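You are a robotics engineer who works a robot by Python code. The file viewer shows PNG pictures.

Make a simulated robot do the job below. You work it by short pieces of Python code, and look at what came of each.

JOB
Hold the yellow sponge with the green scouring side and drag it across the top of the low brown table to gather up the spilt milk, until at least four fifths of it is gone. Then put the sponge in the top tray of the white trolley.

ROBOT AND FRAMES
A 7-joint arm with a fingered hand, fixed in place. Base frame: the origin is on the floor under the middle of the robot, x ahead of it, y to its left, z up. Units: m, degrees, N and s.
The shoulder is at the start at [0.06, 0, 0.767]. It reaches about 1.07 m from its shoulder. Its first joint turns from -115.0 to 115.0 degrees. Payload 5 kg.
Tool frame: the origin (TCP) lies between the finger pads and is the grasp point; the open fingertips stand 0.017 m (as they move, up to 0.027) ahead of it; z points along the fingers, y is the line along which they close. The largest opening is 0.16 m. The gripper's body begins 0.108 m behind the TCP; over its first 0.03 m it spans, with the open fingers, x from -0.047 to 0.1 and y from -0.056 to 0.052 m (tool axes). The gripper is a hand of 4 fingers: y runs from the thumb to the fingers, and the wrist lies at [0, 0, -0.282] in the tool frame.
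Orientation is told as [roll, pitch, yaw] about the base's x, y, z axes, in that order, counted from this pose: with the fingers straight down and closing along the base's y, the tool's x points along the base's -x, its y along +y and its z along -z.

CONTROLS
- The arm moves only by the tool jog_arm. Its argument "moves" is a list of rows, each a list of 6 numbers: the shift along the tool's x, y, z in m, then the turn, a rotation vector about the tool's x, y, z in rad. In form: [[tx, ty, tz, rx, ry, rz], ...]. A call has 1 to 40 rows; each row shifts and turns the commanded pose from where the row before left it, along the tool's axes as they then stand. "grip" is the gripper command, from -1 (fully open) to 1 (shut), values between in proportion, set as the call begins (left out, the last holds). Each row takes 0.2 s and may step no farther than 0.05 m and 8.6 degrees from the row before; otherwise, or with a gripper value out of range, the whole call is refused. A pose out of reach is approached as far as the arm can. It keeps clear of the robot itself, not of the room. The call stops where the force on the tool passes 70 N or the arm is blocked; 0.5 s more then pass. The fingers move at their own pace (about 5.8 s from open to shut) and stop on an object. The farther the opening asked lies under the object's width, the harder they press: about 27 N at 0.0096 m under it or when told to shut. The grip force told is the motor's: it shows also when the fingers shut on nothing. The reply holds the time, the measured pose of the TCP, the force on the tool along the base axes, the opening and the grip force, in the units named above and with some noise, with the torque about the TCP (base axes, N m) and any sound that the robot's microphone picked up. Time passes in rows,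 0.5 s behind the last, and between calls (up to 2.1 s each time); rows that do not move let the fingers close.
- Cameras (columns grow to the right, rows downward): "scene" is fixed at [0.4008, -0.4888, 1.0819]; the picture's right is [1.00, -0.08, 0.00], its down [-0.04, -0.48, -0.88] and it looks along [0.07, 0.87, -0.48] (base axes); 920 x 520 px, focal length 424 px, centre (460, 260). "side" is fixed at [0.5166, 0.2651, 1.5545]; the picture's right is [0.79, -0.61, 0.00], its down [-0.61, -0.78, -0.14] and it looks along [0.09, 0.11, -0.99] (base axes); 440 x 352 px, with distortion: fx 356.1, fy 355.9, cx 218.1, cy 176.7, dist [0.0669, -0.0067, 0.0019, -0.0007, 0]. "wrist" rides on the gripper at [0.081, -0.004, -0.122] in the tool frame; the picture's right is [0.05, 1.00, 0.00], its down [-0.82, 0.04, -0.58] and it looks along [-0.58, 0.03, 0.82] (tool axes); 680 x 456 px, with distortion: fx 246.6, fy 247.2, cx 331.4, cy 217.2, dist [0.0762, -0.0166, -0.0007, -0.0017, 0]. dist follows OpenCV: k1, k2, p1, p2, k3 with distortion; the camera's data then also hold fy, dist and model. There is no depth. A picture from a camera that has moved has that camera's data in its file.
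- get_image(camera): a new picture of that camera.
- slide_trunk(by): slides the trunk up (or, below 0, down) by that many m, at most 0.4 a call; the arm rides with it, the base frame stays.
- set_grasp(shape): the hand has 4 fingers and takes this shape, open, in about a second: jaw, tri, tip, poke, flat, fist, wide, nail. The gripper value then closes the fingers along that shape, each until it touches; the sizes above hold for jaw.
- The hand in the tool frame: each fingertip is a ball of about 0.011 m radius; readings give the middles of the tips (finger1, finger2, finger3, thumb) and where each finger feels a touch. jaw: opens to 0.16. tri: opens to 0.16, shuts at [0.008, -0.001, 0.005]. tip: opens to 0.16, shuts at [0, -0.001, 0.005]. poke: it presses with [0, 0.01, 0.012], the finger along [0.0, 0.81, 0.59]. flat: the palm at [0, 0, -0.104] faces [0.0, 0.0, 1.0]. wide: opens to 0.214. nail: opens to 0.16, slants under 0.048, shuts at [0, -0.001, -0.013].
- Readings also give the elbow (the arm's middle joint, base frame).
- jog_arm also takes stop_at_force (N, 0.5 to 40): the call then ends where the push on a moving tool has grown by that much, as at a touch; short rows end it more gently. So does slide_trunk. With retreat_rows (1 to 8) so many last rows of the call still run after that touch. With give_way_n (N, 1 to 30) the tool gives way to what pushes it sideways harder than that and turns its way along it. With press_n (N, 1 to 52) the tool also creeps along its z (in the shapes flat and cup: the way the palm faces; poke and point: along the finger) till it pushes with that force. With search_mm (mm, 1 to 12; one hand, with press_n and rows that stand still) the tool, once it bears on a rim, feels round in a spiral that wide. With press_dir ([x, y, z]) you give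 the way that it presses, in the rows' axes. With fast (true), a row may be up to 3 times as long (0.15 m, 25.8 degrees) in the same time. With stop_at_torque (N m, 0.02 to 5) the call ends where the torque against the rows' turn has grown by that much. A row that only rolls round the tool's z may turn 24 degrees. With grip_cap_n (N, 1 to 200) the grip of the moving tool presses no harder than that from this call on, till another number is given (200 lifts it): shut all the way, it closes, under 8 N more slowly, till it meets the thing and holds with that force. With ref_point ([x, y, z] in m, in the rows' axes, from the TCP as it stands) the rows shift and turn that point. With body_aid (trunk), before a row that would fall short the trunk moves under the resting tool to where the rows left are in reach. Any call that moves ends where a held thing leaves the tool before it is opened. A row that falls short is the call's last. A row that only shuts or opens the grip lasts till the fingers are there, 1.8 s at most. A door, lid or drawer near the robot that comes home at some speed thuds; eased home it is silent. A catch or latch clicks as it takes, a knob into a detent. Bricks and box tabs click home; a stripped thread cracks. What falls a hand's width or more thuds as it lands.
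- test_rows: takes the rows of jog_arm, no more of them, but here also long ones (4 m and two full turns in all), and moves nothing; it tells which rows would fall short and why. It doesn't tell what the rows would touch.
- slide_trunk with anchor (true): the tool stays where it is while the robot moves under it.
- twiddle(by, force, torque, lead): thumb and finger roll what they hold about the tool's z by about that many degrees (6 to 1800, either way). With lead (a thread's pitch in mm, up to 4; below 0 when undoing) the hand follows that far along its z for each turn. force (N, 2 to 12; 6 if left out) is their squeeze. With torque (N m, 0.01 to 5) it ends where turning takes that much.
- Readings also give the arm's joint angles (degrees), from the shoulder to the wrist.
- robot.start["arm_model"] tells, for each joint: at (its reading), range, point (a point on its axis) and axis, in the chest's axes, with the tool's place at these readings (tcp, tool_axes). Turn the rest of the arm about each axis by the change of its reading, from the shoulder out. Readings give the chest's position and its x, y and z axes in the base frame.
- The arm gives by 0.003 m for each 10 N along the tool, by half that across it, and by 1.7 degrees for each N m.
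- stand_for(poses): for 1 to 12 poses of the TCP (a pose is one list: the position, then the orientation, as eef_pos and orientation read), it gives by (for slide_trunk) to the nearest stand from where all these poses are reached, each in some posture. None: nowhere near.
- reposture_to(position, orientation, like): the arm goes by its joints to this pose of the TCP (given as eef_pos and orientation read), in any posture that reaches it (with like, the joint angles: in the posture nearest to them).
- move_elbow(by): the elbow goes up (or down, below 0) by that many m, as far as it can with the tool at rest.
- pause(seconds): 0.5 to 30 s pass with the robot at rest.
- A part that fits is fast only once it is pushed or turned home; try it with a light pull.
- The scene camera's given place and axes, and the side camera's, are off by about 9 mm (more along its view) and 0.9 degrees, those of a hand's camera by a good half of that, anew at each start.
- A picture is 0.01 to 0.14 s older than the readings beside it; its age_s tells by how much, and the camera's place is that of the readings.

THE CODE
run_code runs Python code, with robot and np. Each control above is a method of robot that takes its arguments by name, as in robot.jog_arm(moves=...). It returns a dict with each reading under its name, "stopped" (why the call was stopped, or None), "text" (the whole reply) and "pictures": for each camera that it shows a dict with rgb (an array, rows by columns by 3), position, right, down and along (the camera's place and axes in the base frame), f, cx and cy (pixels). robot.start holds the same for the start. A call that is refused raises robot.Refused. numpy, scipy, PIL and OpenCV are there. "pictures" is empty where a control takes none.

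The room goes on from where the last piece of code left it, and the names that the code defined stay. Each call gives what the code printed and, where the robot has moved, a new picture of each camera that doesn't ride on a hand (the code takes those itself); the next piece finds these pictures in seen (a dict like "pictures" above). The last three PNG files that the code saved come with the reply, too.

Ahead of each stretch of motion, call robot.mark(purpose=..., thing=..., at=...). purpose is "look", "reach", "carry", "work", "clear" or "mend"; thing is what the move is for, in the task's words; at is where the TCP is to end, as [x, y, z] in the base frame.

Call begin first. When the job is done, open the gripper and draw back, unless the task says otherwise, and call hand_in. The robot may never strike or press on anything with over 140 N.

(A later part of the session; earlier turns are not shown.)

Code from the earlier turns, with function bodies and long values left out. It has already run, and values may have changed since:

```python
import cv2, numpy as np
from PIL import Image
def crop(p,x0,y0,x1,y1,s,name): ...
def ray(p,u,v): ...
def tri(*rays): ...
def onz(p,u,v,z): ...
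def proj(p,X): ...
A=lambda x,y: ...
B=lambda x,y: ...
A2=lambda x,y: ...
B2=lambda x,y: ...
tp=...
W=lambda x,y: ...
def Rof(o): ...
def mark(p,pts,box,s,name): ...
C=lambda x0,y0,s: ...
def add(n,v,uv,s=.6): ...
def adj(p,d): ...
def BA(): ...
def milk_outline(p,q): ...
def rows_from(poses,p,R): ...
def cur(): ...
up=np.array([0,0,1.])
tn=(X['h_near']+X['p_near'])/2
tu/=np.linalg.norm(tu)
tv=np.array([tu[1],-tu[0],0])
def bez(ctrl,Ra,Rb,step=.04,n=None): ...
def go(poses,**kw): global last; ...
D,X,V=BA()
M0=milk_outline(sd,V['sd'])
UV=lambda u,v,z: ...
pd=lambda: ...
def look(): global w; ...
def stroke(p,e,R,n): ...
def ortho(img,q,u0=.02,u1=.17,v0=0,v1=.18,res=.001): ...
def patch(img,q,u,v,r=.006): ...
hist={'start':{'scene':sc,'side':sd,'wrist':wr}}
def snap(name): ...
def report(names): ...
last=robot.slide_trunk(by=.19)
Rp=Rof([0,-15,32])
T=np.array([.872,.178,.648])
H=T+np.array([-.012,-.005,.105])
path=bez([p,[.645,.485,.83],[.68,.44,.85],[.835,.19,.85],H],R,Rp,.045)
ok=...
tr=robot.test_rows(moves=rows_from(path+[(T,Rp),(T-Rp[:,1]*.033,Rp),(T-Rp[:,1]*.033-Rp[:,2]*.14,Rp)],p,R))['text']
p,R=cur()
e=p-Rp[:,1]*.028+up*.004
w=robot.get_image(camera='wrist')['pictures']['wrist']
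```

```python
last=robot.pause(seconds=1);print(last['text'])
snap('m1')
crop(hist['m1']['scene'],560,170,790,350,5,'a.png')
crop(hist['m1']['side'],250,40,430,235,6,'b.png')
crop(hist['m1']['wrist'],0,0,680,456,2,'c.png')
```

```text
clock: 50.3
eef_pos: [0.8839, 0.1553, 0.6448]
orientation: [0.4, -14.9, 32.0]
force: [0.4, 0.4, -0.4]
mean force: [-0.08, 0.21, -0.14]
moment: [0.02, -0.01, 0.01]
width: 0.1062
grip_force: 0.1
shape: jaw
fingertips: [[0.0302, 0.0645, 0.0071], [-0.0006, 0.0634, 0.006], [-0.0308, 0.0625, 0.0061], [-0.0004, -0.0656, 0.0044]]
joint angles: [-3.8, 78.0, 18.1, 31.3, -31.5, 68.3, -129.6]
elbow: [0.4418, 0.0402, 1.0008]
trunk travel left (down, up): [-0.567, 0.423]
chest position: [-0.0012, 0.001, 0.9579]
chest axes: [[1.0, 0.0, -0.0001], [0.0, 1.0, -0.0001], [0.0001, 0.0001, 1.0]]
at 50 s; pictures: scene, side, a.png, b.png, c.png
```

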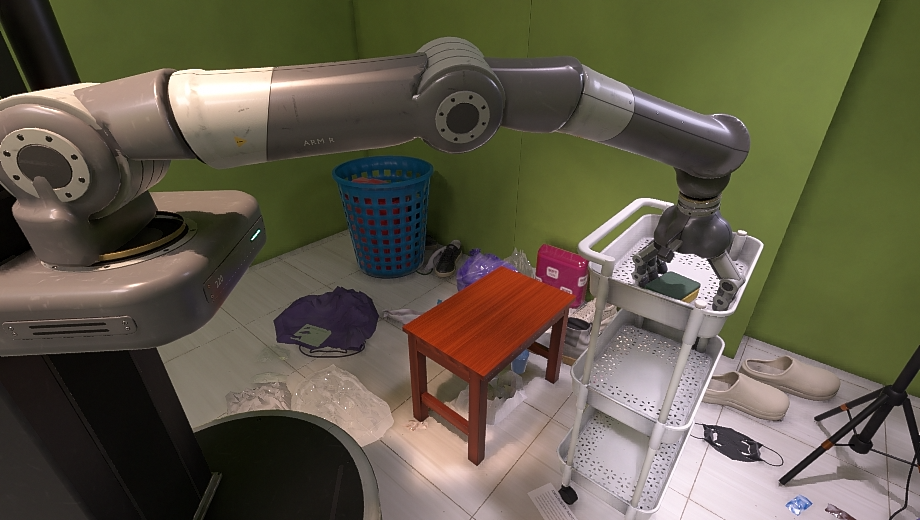

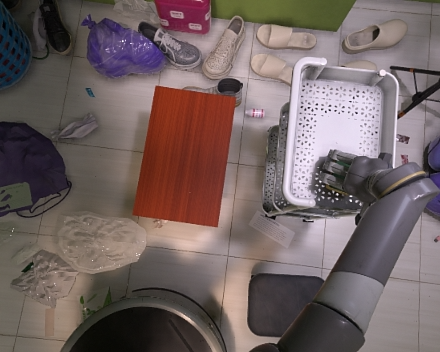

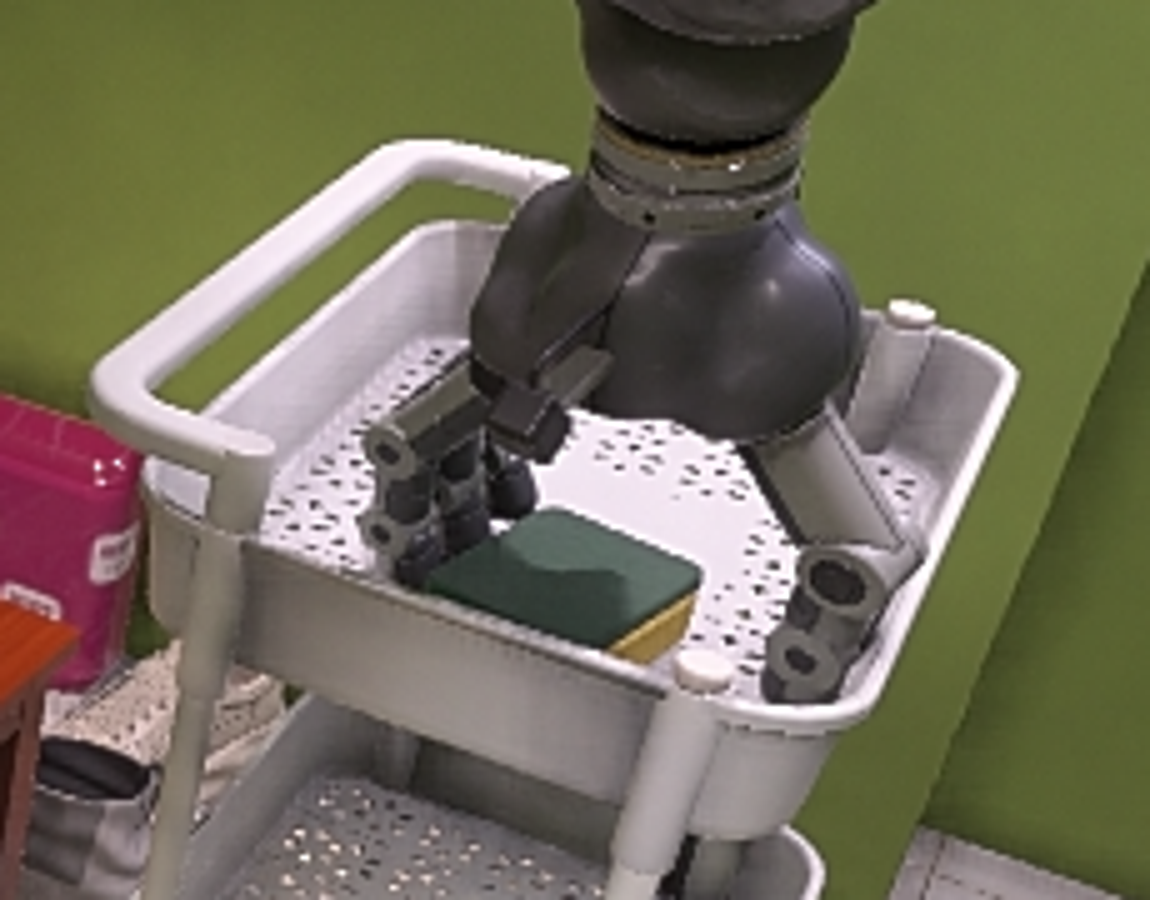

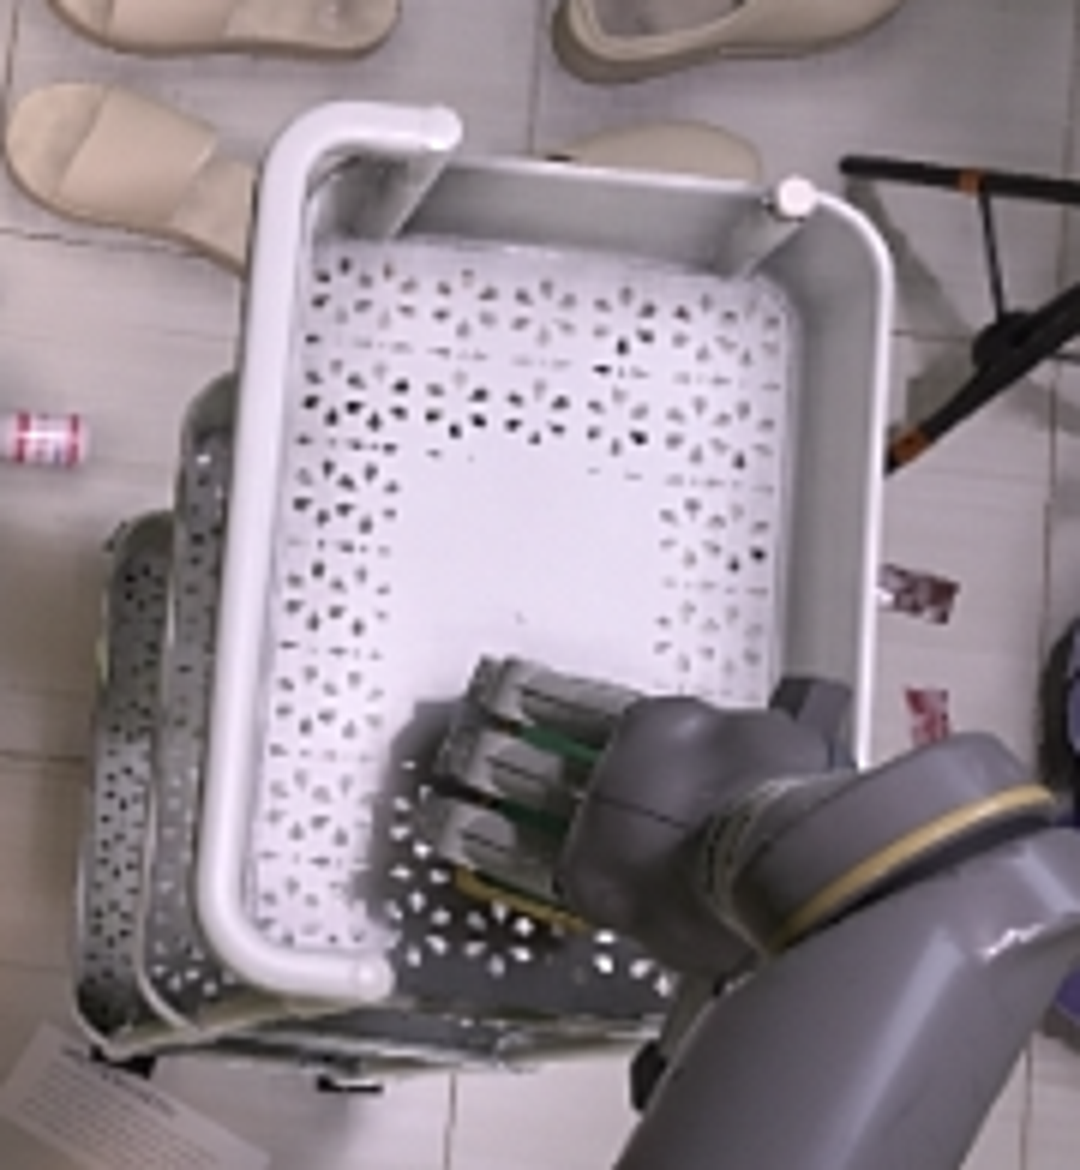

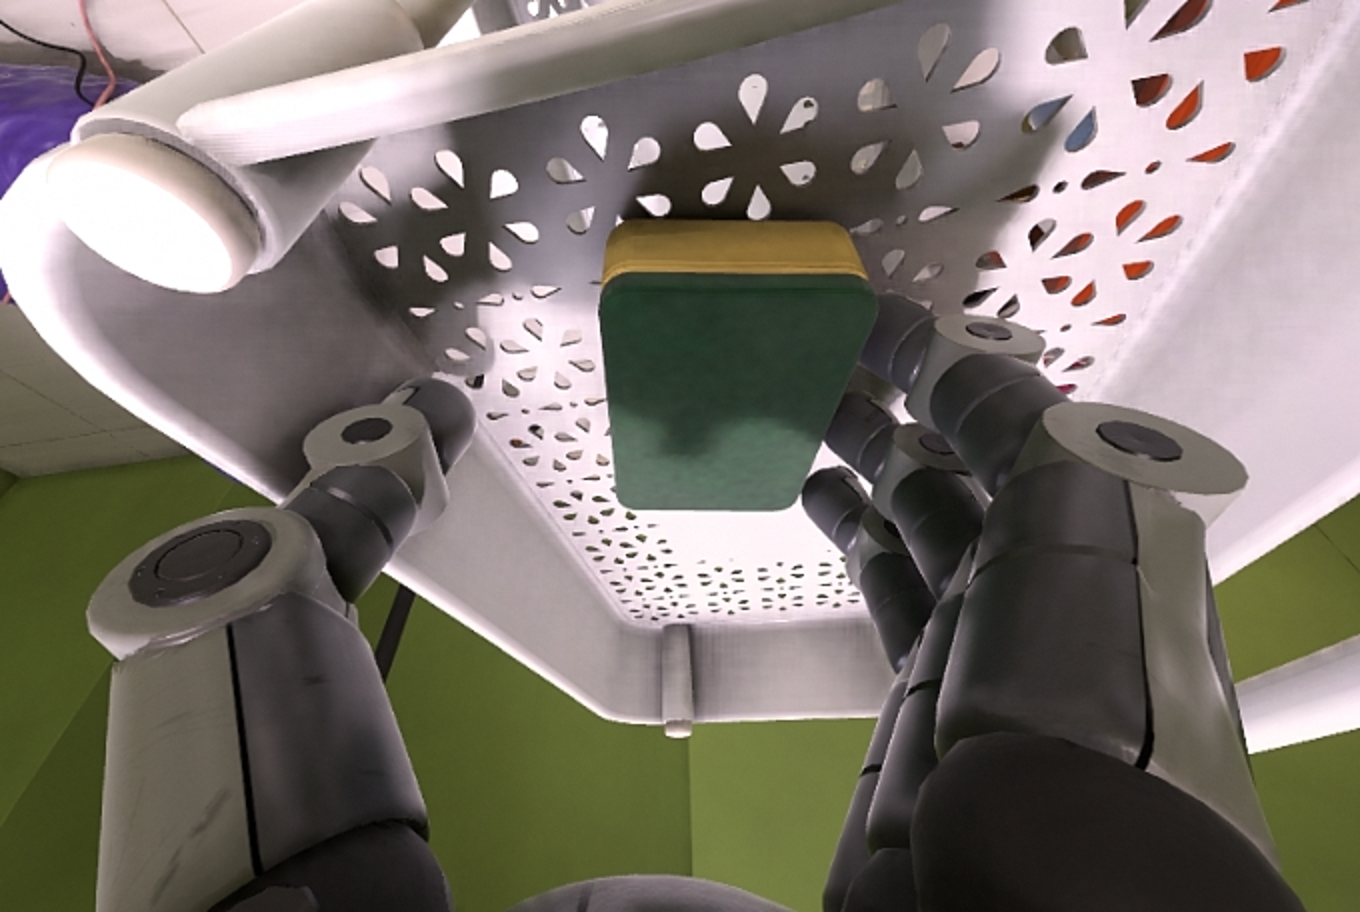

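```python
A5=C(560,170,5);B5=C(250,40,6)
def trolley(obsn):
    a=[];b=[]
    for k,cam,uv in obsn:
        uv0=A2(*tp[k][0]) if cam=='sc' else B2(*tp[k][1])
        a.append(onz(V[cam],*uv0,X[k][2])[:2]);b.append(onz(V[cam],*uv,X[k][2])[:2])
        d=np.r_[b[-1]-a[-1],0];print(k,cam,'tu',round(d@tu,4),'tv',round(d@tv,4),round(np.linalg.norm(d),4))
    a=np.array(a);b=np.array(b);ac=a-a.mean(0);bc=b-b.mean(0)
    th=np.arctan2((ac[:,0]*bc[:,1]-ac[:,1]*bc[:,0]).sum(),(ac*bc).sum());Rz=np.array([[np.cos(th),-np.sin(th)],[np.sin(th),np.cos(th)]])
    t=b.mean(0)-Rz@a.mean(0);c=np.mean([X[k][:2] for k in['h_far','h_near','p_far','p_near']],0)
    print('turn',np.degrees(th),'centre shift',Rz@c+t-c,np.linalg.norm(Rz@c+t-c));return Rz,t
Rz,tt=trolley([('h_far','sd',B5(440,128)),('h_near','sd',B5(370,977)),('p_far','sd',B5(795,198)),('h_near','sc',A5(248,445)),('p_near','sc',A5(703,665)),('p_far','sc',A5(912,310))])
p,R=cur()
def intray(q):
    z=q[2];q=np.r_[Rz.T@(q[:2]-tt),z];return [round(float(a),4) for a in((q-tn)@tu,(q-tn)@tv,z)]
for f in last['fingertips']:print(intray(p+R@np.array(f)))
qw=adj(hist['m1']['wrist'],D[2])
for nm,a,b in[('thumb j1',(838,580),(200,563)),('thumb j2',(798,657),(366,430)),('f1 j1',(388,453),(1138,440)),('f1 j2',(381,532),(988,331)),('post',(703,665),(140,218))]:
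    q,e=tri(ray(V['sc'],*A5(*a)),ray(qw,*W(*b)));print(nm,e,'tool',(R.T@(q-p)).round(4),'tray',intray(q))
for pt in[(130,415),(280,500),(450,610),(580,705)]:print('rim',intray(onz(qw,*W(*pt),.668)))
for pt in[(602,300),(617,500),(878,295),(800,500)]:
    q=onz(qw,*W(*pt),.646);print('sponge',intray(q),(R.T@(q-p)).round(4))
```

```text
h_far sd tu 0.0145 tv -0.0229 0.0271
h_near sd tu 0.0168 tv -0.0494 0.0522
p_far sd tu 0.0033 tv -0.0229 0.0232
h_near sc tu 0.0202 tv -0.0497 0.0537
p_near sc tu 0.0053 tv -0.0492 0.0494
p_far sc tu 0.0054 tv -0.0223 0.023
turn -4.333558303798607 centre shift [-0.02059475  0.03155216] 0.0376786731070714
[0.0744, -0.0301, 0.6306]
[0.1027, -0.022, 0.6396]
[0.1309, -0.0142, 0.6472]
[0.0718, 0.1032, 0.6402]
thumb j1 [0.0018, 0.0018] tool [ 0.0126 -0.0744 -0.0646] tray [0.0402, 0.105, 0.7035]
thumb j2 [0.0019, 0.0019] tool [ 0.0122 -0.0676 -0.0247] tray [0.0522, 0.1007, 0.6651]
f1 j1 [0.0019, 0.0019] tool [ 0.0442  0.069  -0.0655] tray [0.044, -0.0416, 0.6972]
f1 j2 [0.0013, 0.0013] tool [ 0.0457  0.0677 -0.0292] tray [0.0514, -0.0387, 0.6618]
post [0.0014, 0.0014] tool [ 0.0664 -0.0605 -0.058 ] tray [-0.0054, 0.0796, 0.6833]
rim [0.0336, 0.138, 0.668]
rim [0.0682, 0.1345, 0.668]
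rim [0.1502, 0.133, 0.668]
rim [0.3169, 0.136, 0.668]
sponge [0.0383, 0.0397, 0.646] [ 0.0442 -0.0117 -0.0131]
sponge [0.1202, 0.059, 0.646] [-0.0372 -0.0112  0.0086]
sponge [0.0495, -0.0209, 0.646] [ 0.0475  0.0498 -0.0135]
sponge [0.1329, -0.0051, 0.646] [-0.0344  0.0541  0.0083]
at 50 s; pictures: none, as the robot has not moved
```

```python
p,R=cur();Rm=Rof([0,-18,32]);e=p+tv*.022+up*.010
path=bez([p,p+up*.009+tv*.004,e],R,Rm,n=17)
tr=robot.test_rows(moves=rows_from(path,p,R))['text'];print(tr)
if tr.startswith('every row'):
    robot.mark(purpose='mend',thing='white trolley, eased back to its place',at=[float(a) for a in e])
    go(path,grip=-1,stop_at_force=8)
    snap('m2')
    crop(hist['m2']['scene'],560,170,790,350,5,'a.png')
    crop(hist['m2']['side'],250,40,430,235,6,'b.png')
    crop(hist['m2']['wrist'],0,0,680,456,2,'c.png')
```

```text
every row is in reach
fingertips at the last pose, as now bent (base frame): [[0.845, 0.181, 0.639], [0.869, 0.196, 0.649], [0.894, 0.211, 0.658], [0.936, 0.086, 0.652]]
clock: 54.5
eef_pos: [0.9016, 0.1422, 0.6555]
orientation: [-0.2, -18.1, 31.6]
force: [-0.3, 0.4, 1.0]
moment: [0.04, -0.05, 0.02]
width: 0.1594
grip_force: 0.1
shape: jaw
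fingertips: [[0.03, 0.0907, 0.006], [0.0001, 0.0894, 0.0068], [-0.0299, 0.0898, 0.0063], [0.0001, -0.093, 0.0047]]
joint angles: [-2.2, 77.8, 19.0, 30.9, -30.5, 65.6, -130.1]
elbow: [0.4448, 0.0295, 1.001]
joints allow a turn about the tool's z of: [320.0, -40.0]
trunk travel left (down, up): [-0.567, 0.423]
chest position: [-0.0013, 0.0007, 0.9579]
chest axes: [[1.0, 0.0, 0.0001], [0.0, 1.0, 0.0002], [-0.0001, -0.0002, 1.0]]
at 55 s; pictures: scene, side, a.png, b.png, c.png
```

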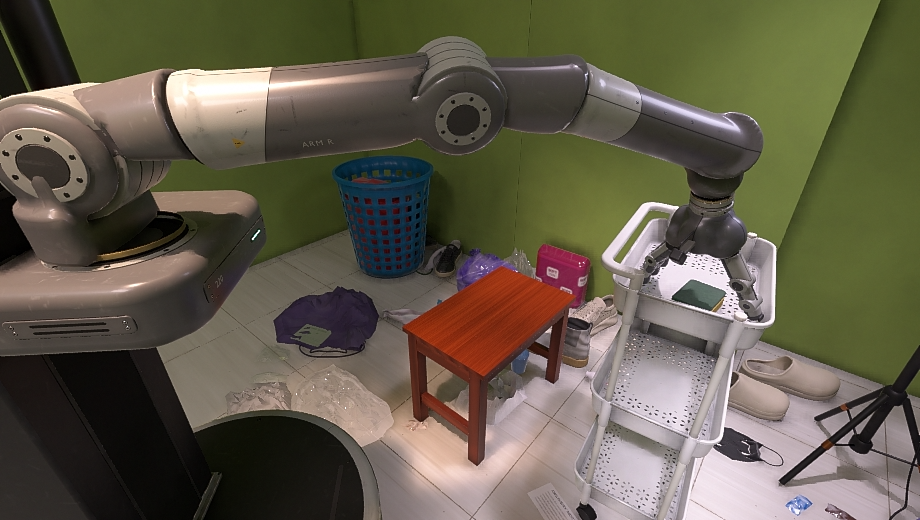

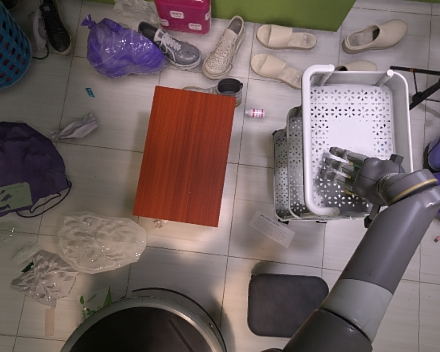

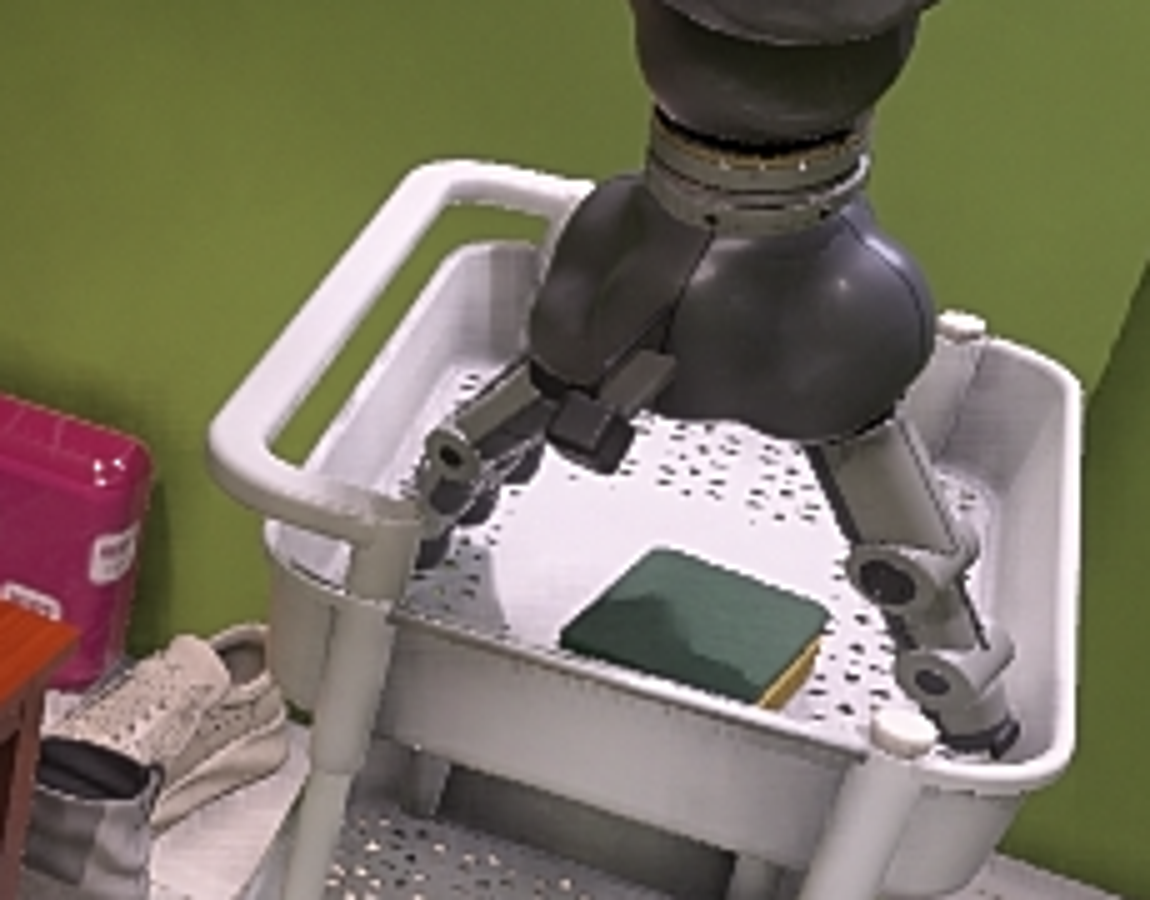

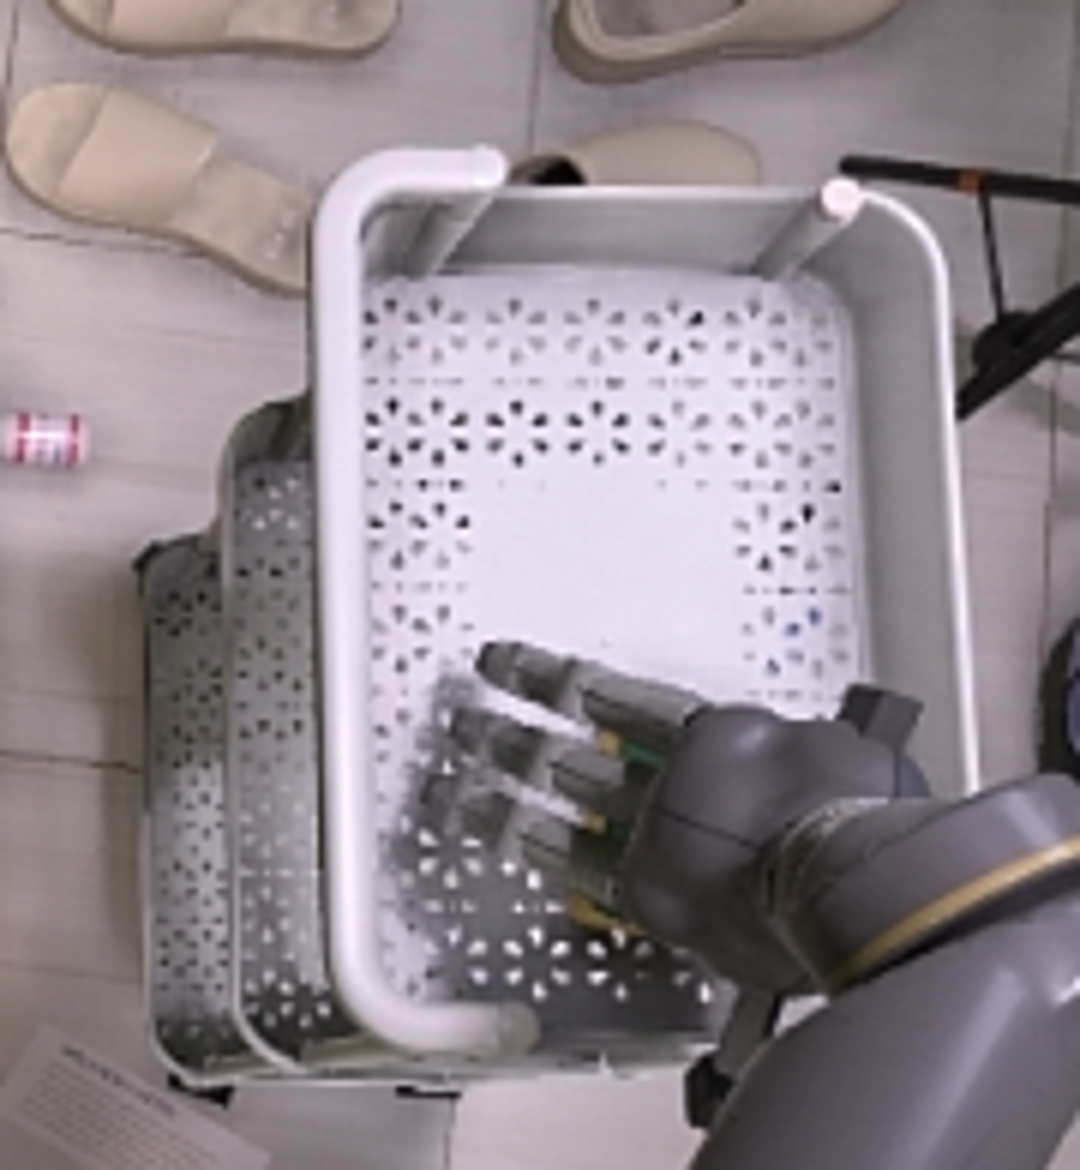

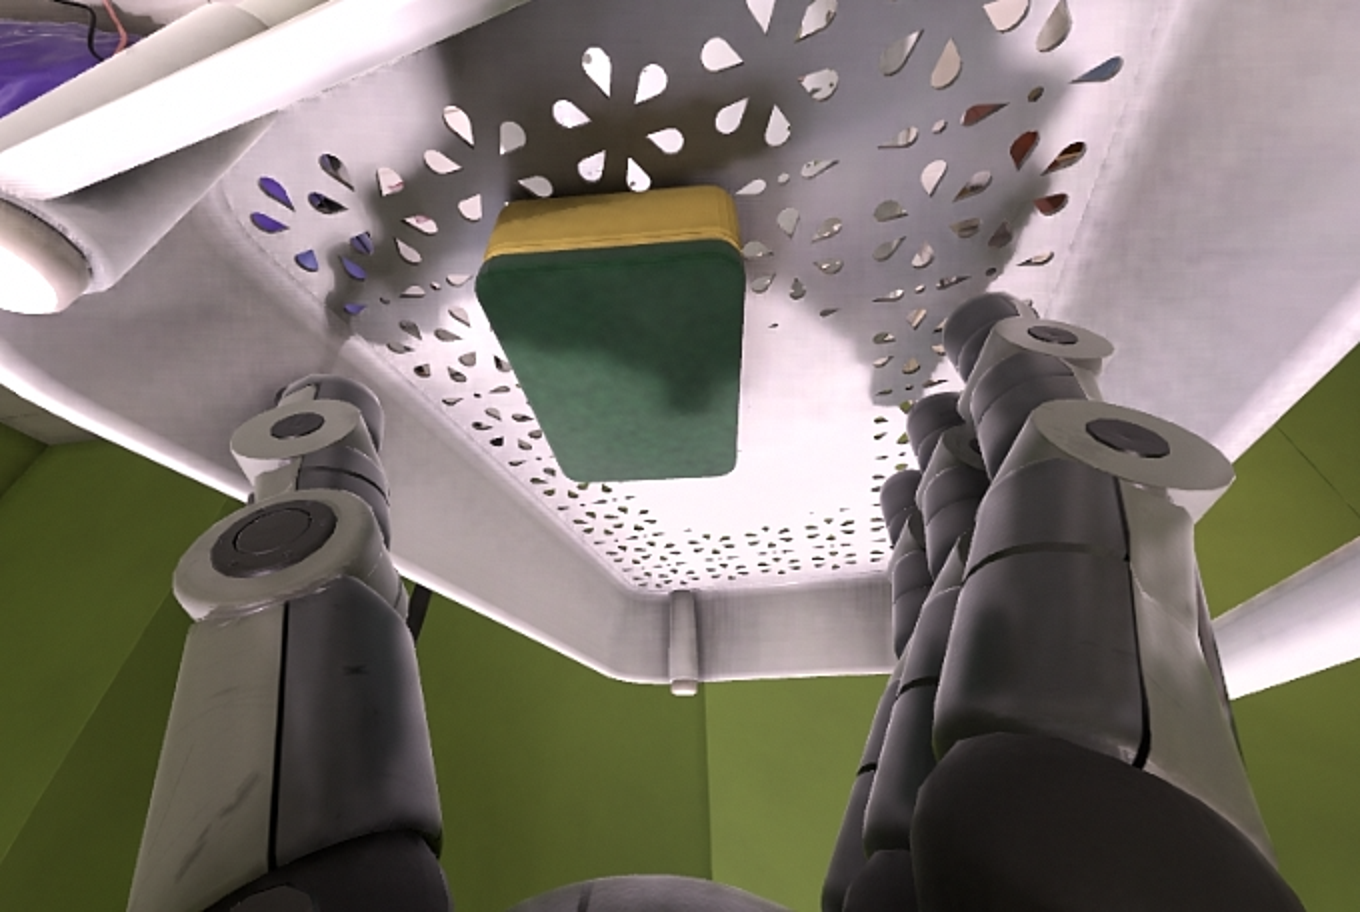

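```python
p,R=cur();e=np.array([.74,.11,.87])
path=bez([p,p+up*.13-tv*.005,p+up*.21-tv*.008,e],R,R,.04)
tr=robot.test_rows(moves=rows_from(path,p,R))['text'];print(tr)
if tr.startswith('every row'):
    robot.mark(purpose='clear',thing='yellow sponge in the top tray of the white trolley',at=[float(a) for a in e])
    go(path)
    snap('end')
    for c,nm,s in(('scene','a.png',1),('side','b.png',2)):
        a=np.asarray(hist['start'][c]['rgb']).astype(np.uint8);b=np.asarray(hist['end'][c]['rgb']).astype(np.uint8)
        if c=='scene':a=a[170:,380:];b=b[170:,380:];s=2;im=np.vstack([a,b])
        else: im=np.hstack([a,b])
        Image.fromarray(im).resize((im.shape[1]*s,im.shape[0]*s),Image.BICUBIC).save(nm)
    report(['start','end']);print('milk px',len(M0),'->',len(milk_outline(hist['end']['side'],V['sd'])))
```

```text
every row is in reach
fingertips at the last pose, as now bent (base frame): [[0.669, 0.172, 0.855], [0.694, 0.187, 0.863], [0.718, 0.201, 0.873], [0.79, 0.031, 0.866]]
clock: 57.4
eef_pos: [0.7385, 0.1094, 0.8697]
orientation: [-0.2, -18.2, 31.6]
force: [-1.1, 0.7, -0.4]
moment: [0.0, -0.01, 0.01]
width: 0.1594
grip_force: 0.0
shape: jaw
fingertips: [[0.03, 0.0907, 0.006], [0.0001, 0.0894, 0.0068], [-0.0299, 0.0898, 0.0063], [0.0001, -0.093, 0.0047]]
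joint angles: [10.2, 32.9, 23.4, 83.9, -22.5, 56.7, -124.7]
elbow: [0.2984, -0.0264, 1.2627]
joints allow a turn about the tool's z of: [360.0, -60.0]
trunk travel left (down, up): [-0.567, 0.423]
chest position: [-0.0012, 0.001, 0.9579]
chest axes: [[1.0, 0.0, -0.0001], [0.0, 1.0, -0.0002], [0.0001, 0.0002, 1.0]]
scene start film [148.8 134.4 142.7] [152.7 138.2 148. ] bare [139.1  45.6  15.2] [135.9  45.6  16.8]
scene end film [140.2  47.9  18.7] [123.8  39.9  15. ] bare [137.2  44.8  14.9] [136.3  45.   16.4]
side start film [142.8 127.7 137.2] [142.8 129.6 139.3] bare [119.9  42.7  23.6] [117.3  43.6  26.7]
side end film [120.7  45.   28.4] [107.4  40.1  26.9] bare [118.5  42.1  23.9] [116.4  43.1  26.8]
wrist start film [183.7 160.8 166. ] [182.9 162.2 167.8] bare [157.3  53.9  27.8] [155.4  56.4  34.9]
wrist end film [181.   60.8  26. ] [170.9  56.6  25.1] bare [188.1  64.8  26.6] [181.   61.3  26.1]
milk px 504 -> 0
at 57 s; pictures: scene, side, a.png, b.png, o.png
```

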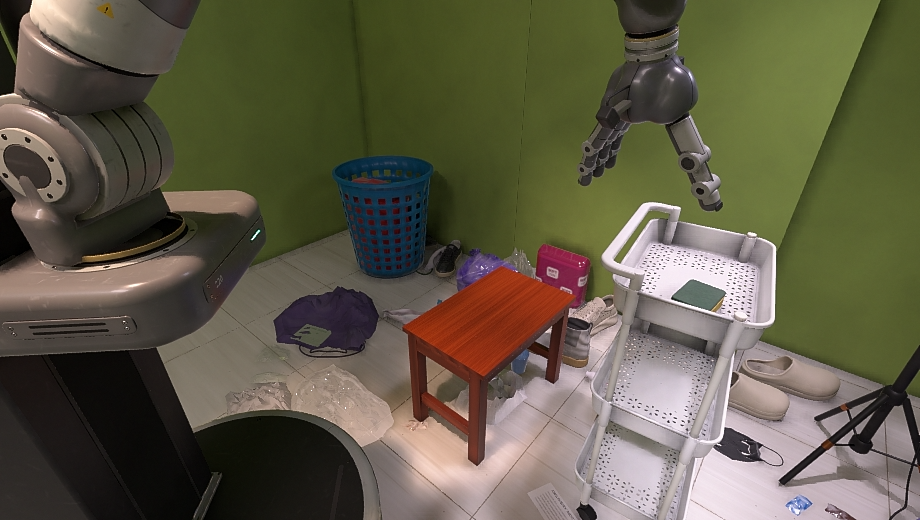

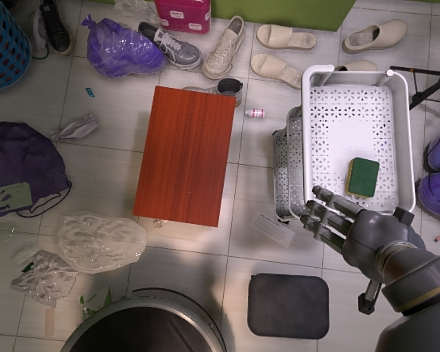

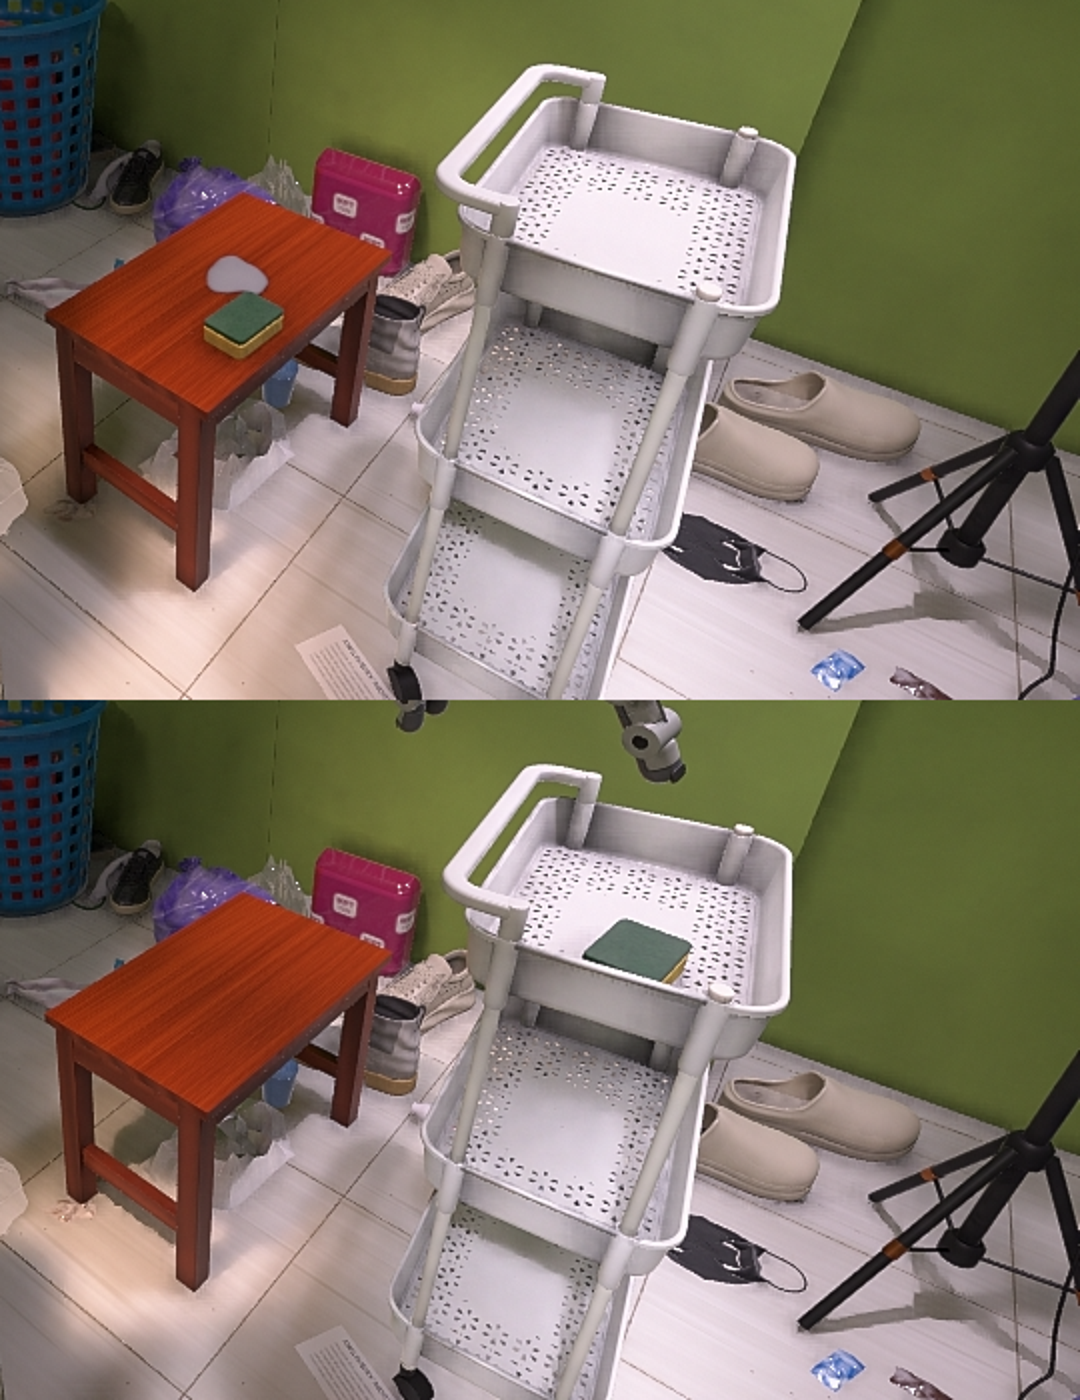

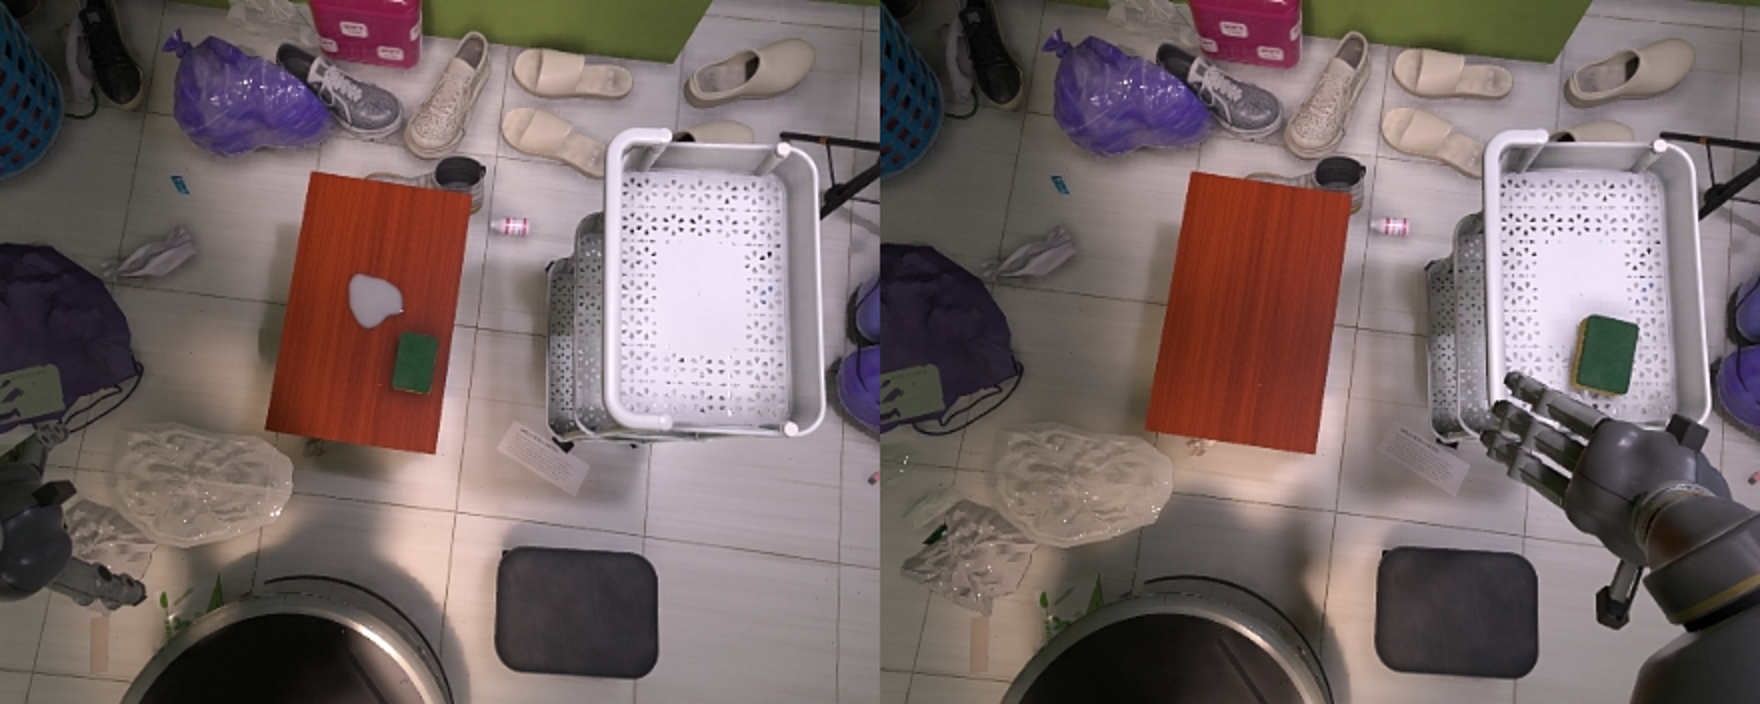

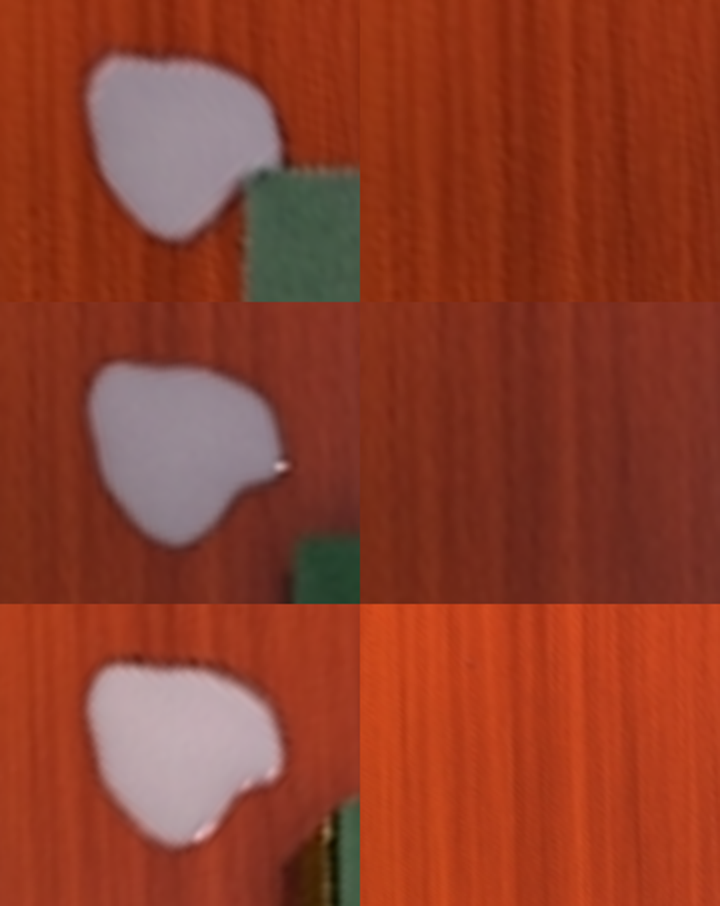

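Request:
hand_in()

```text
Handed in.
```

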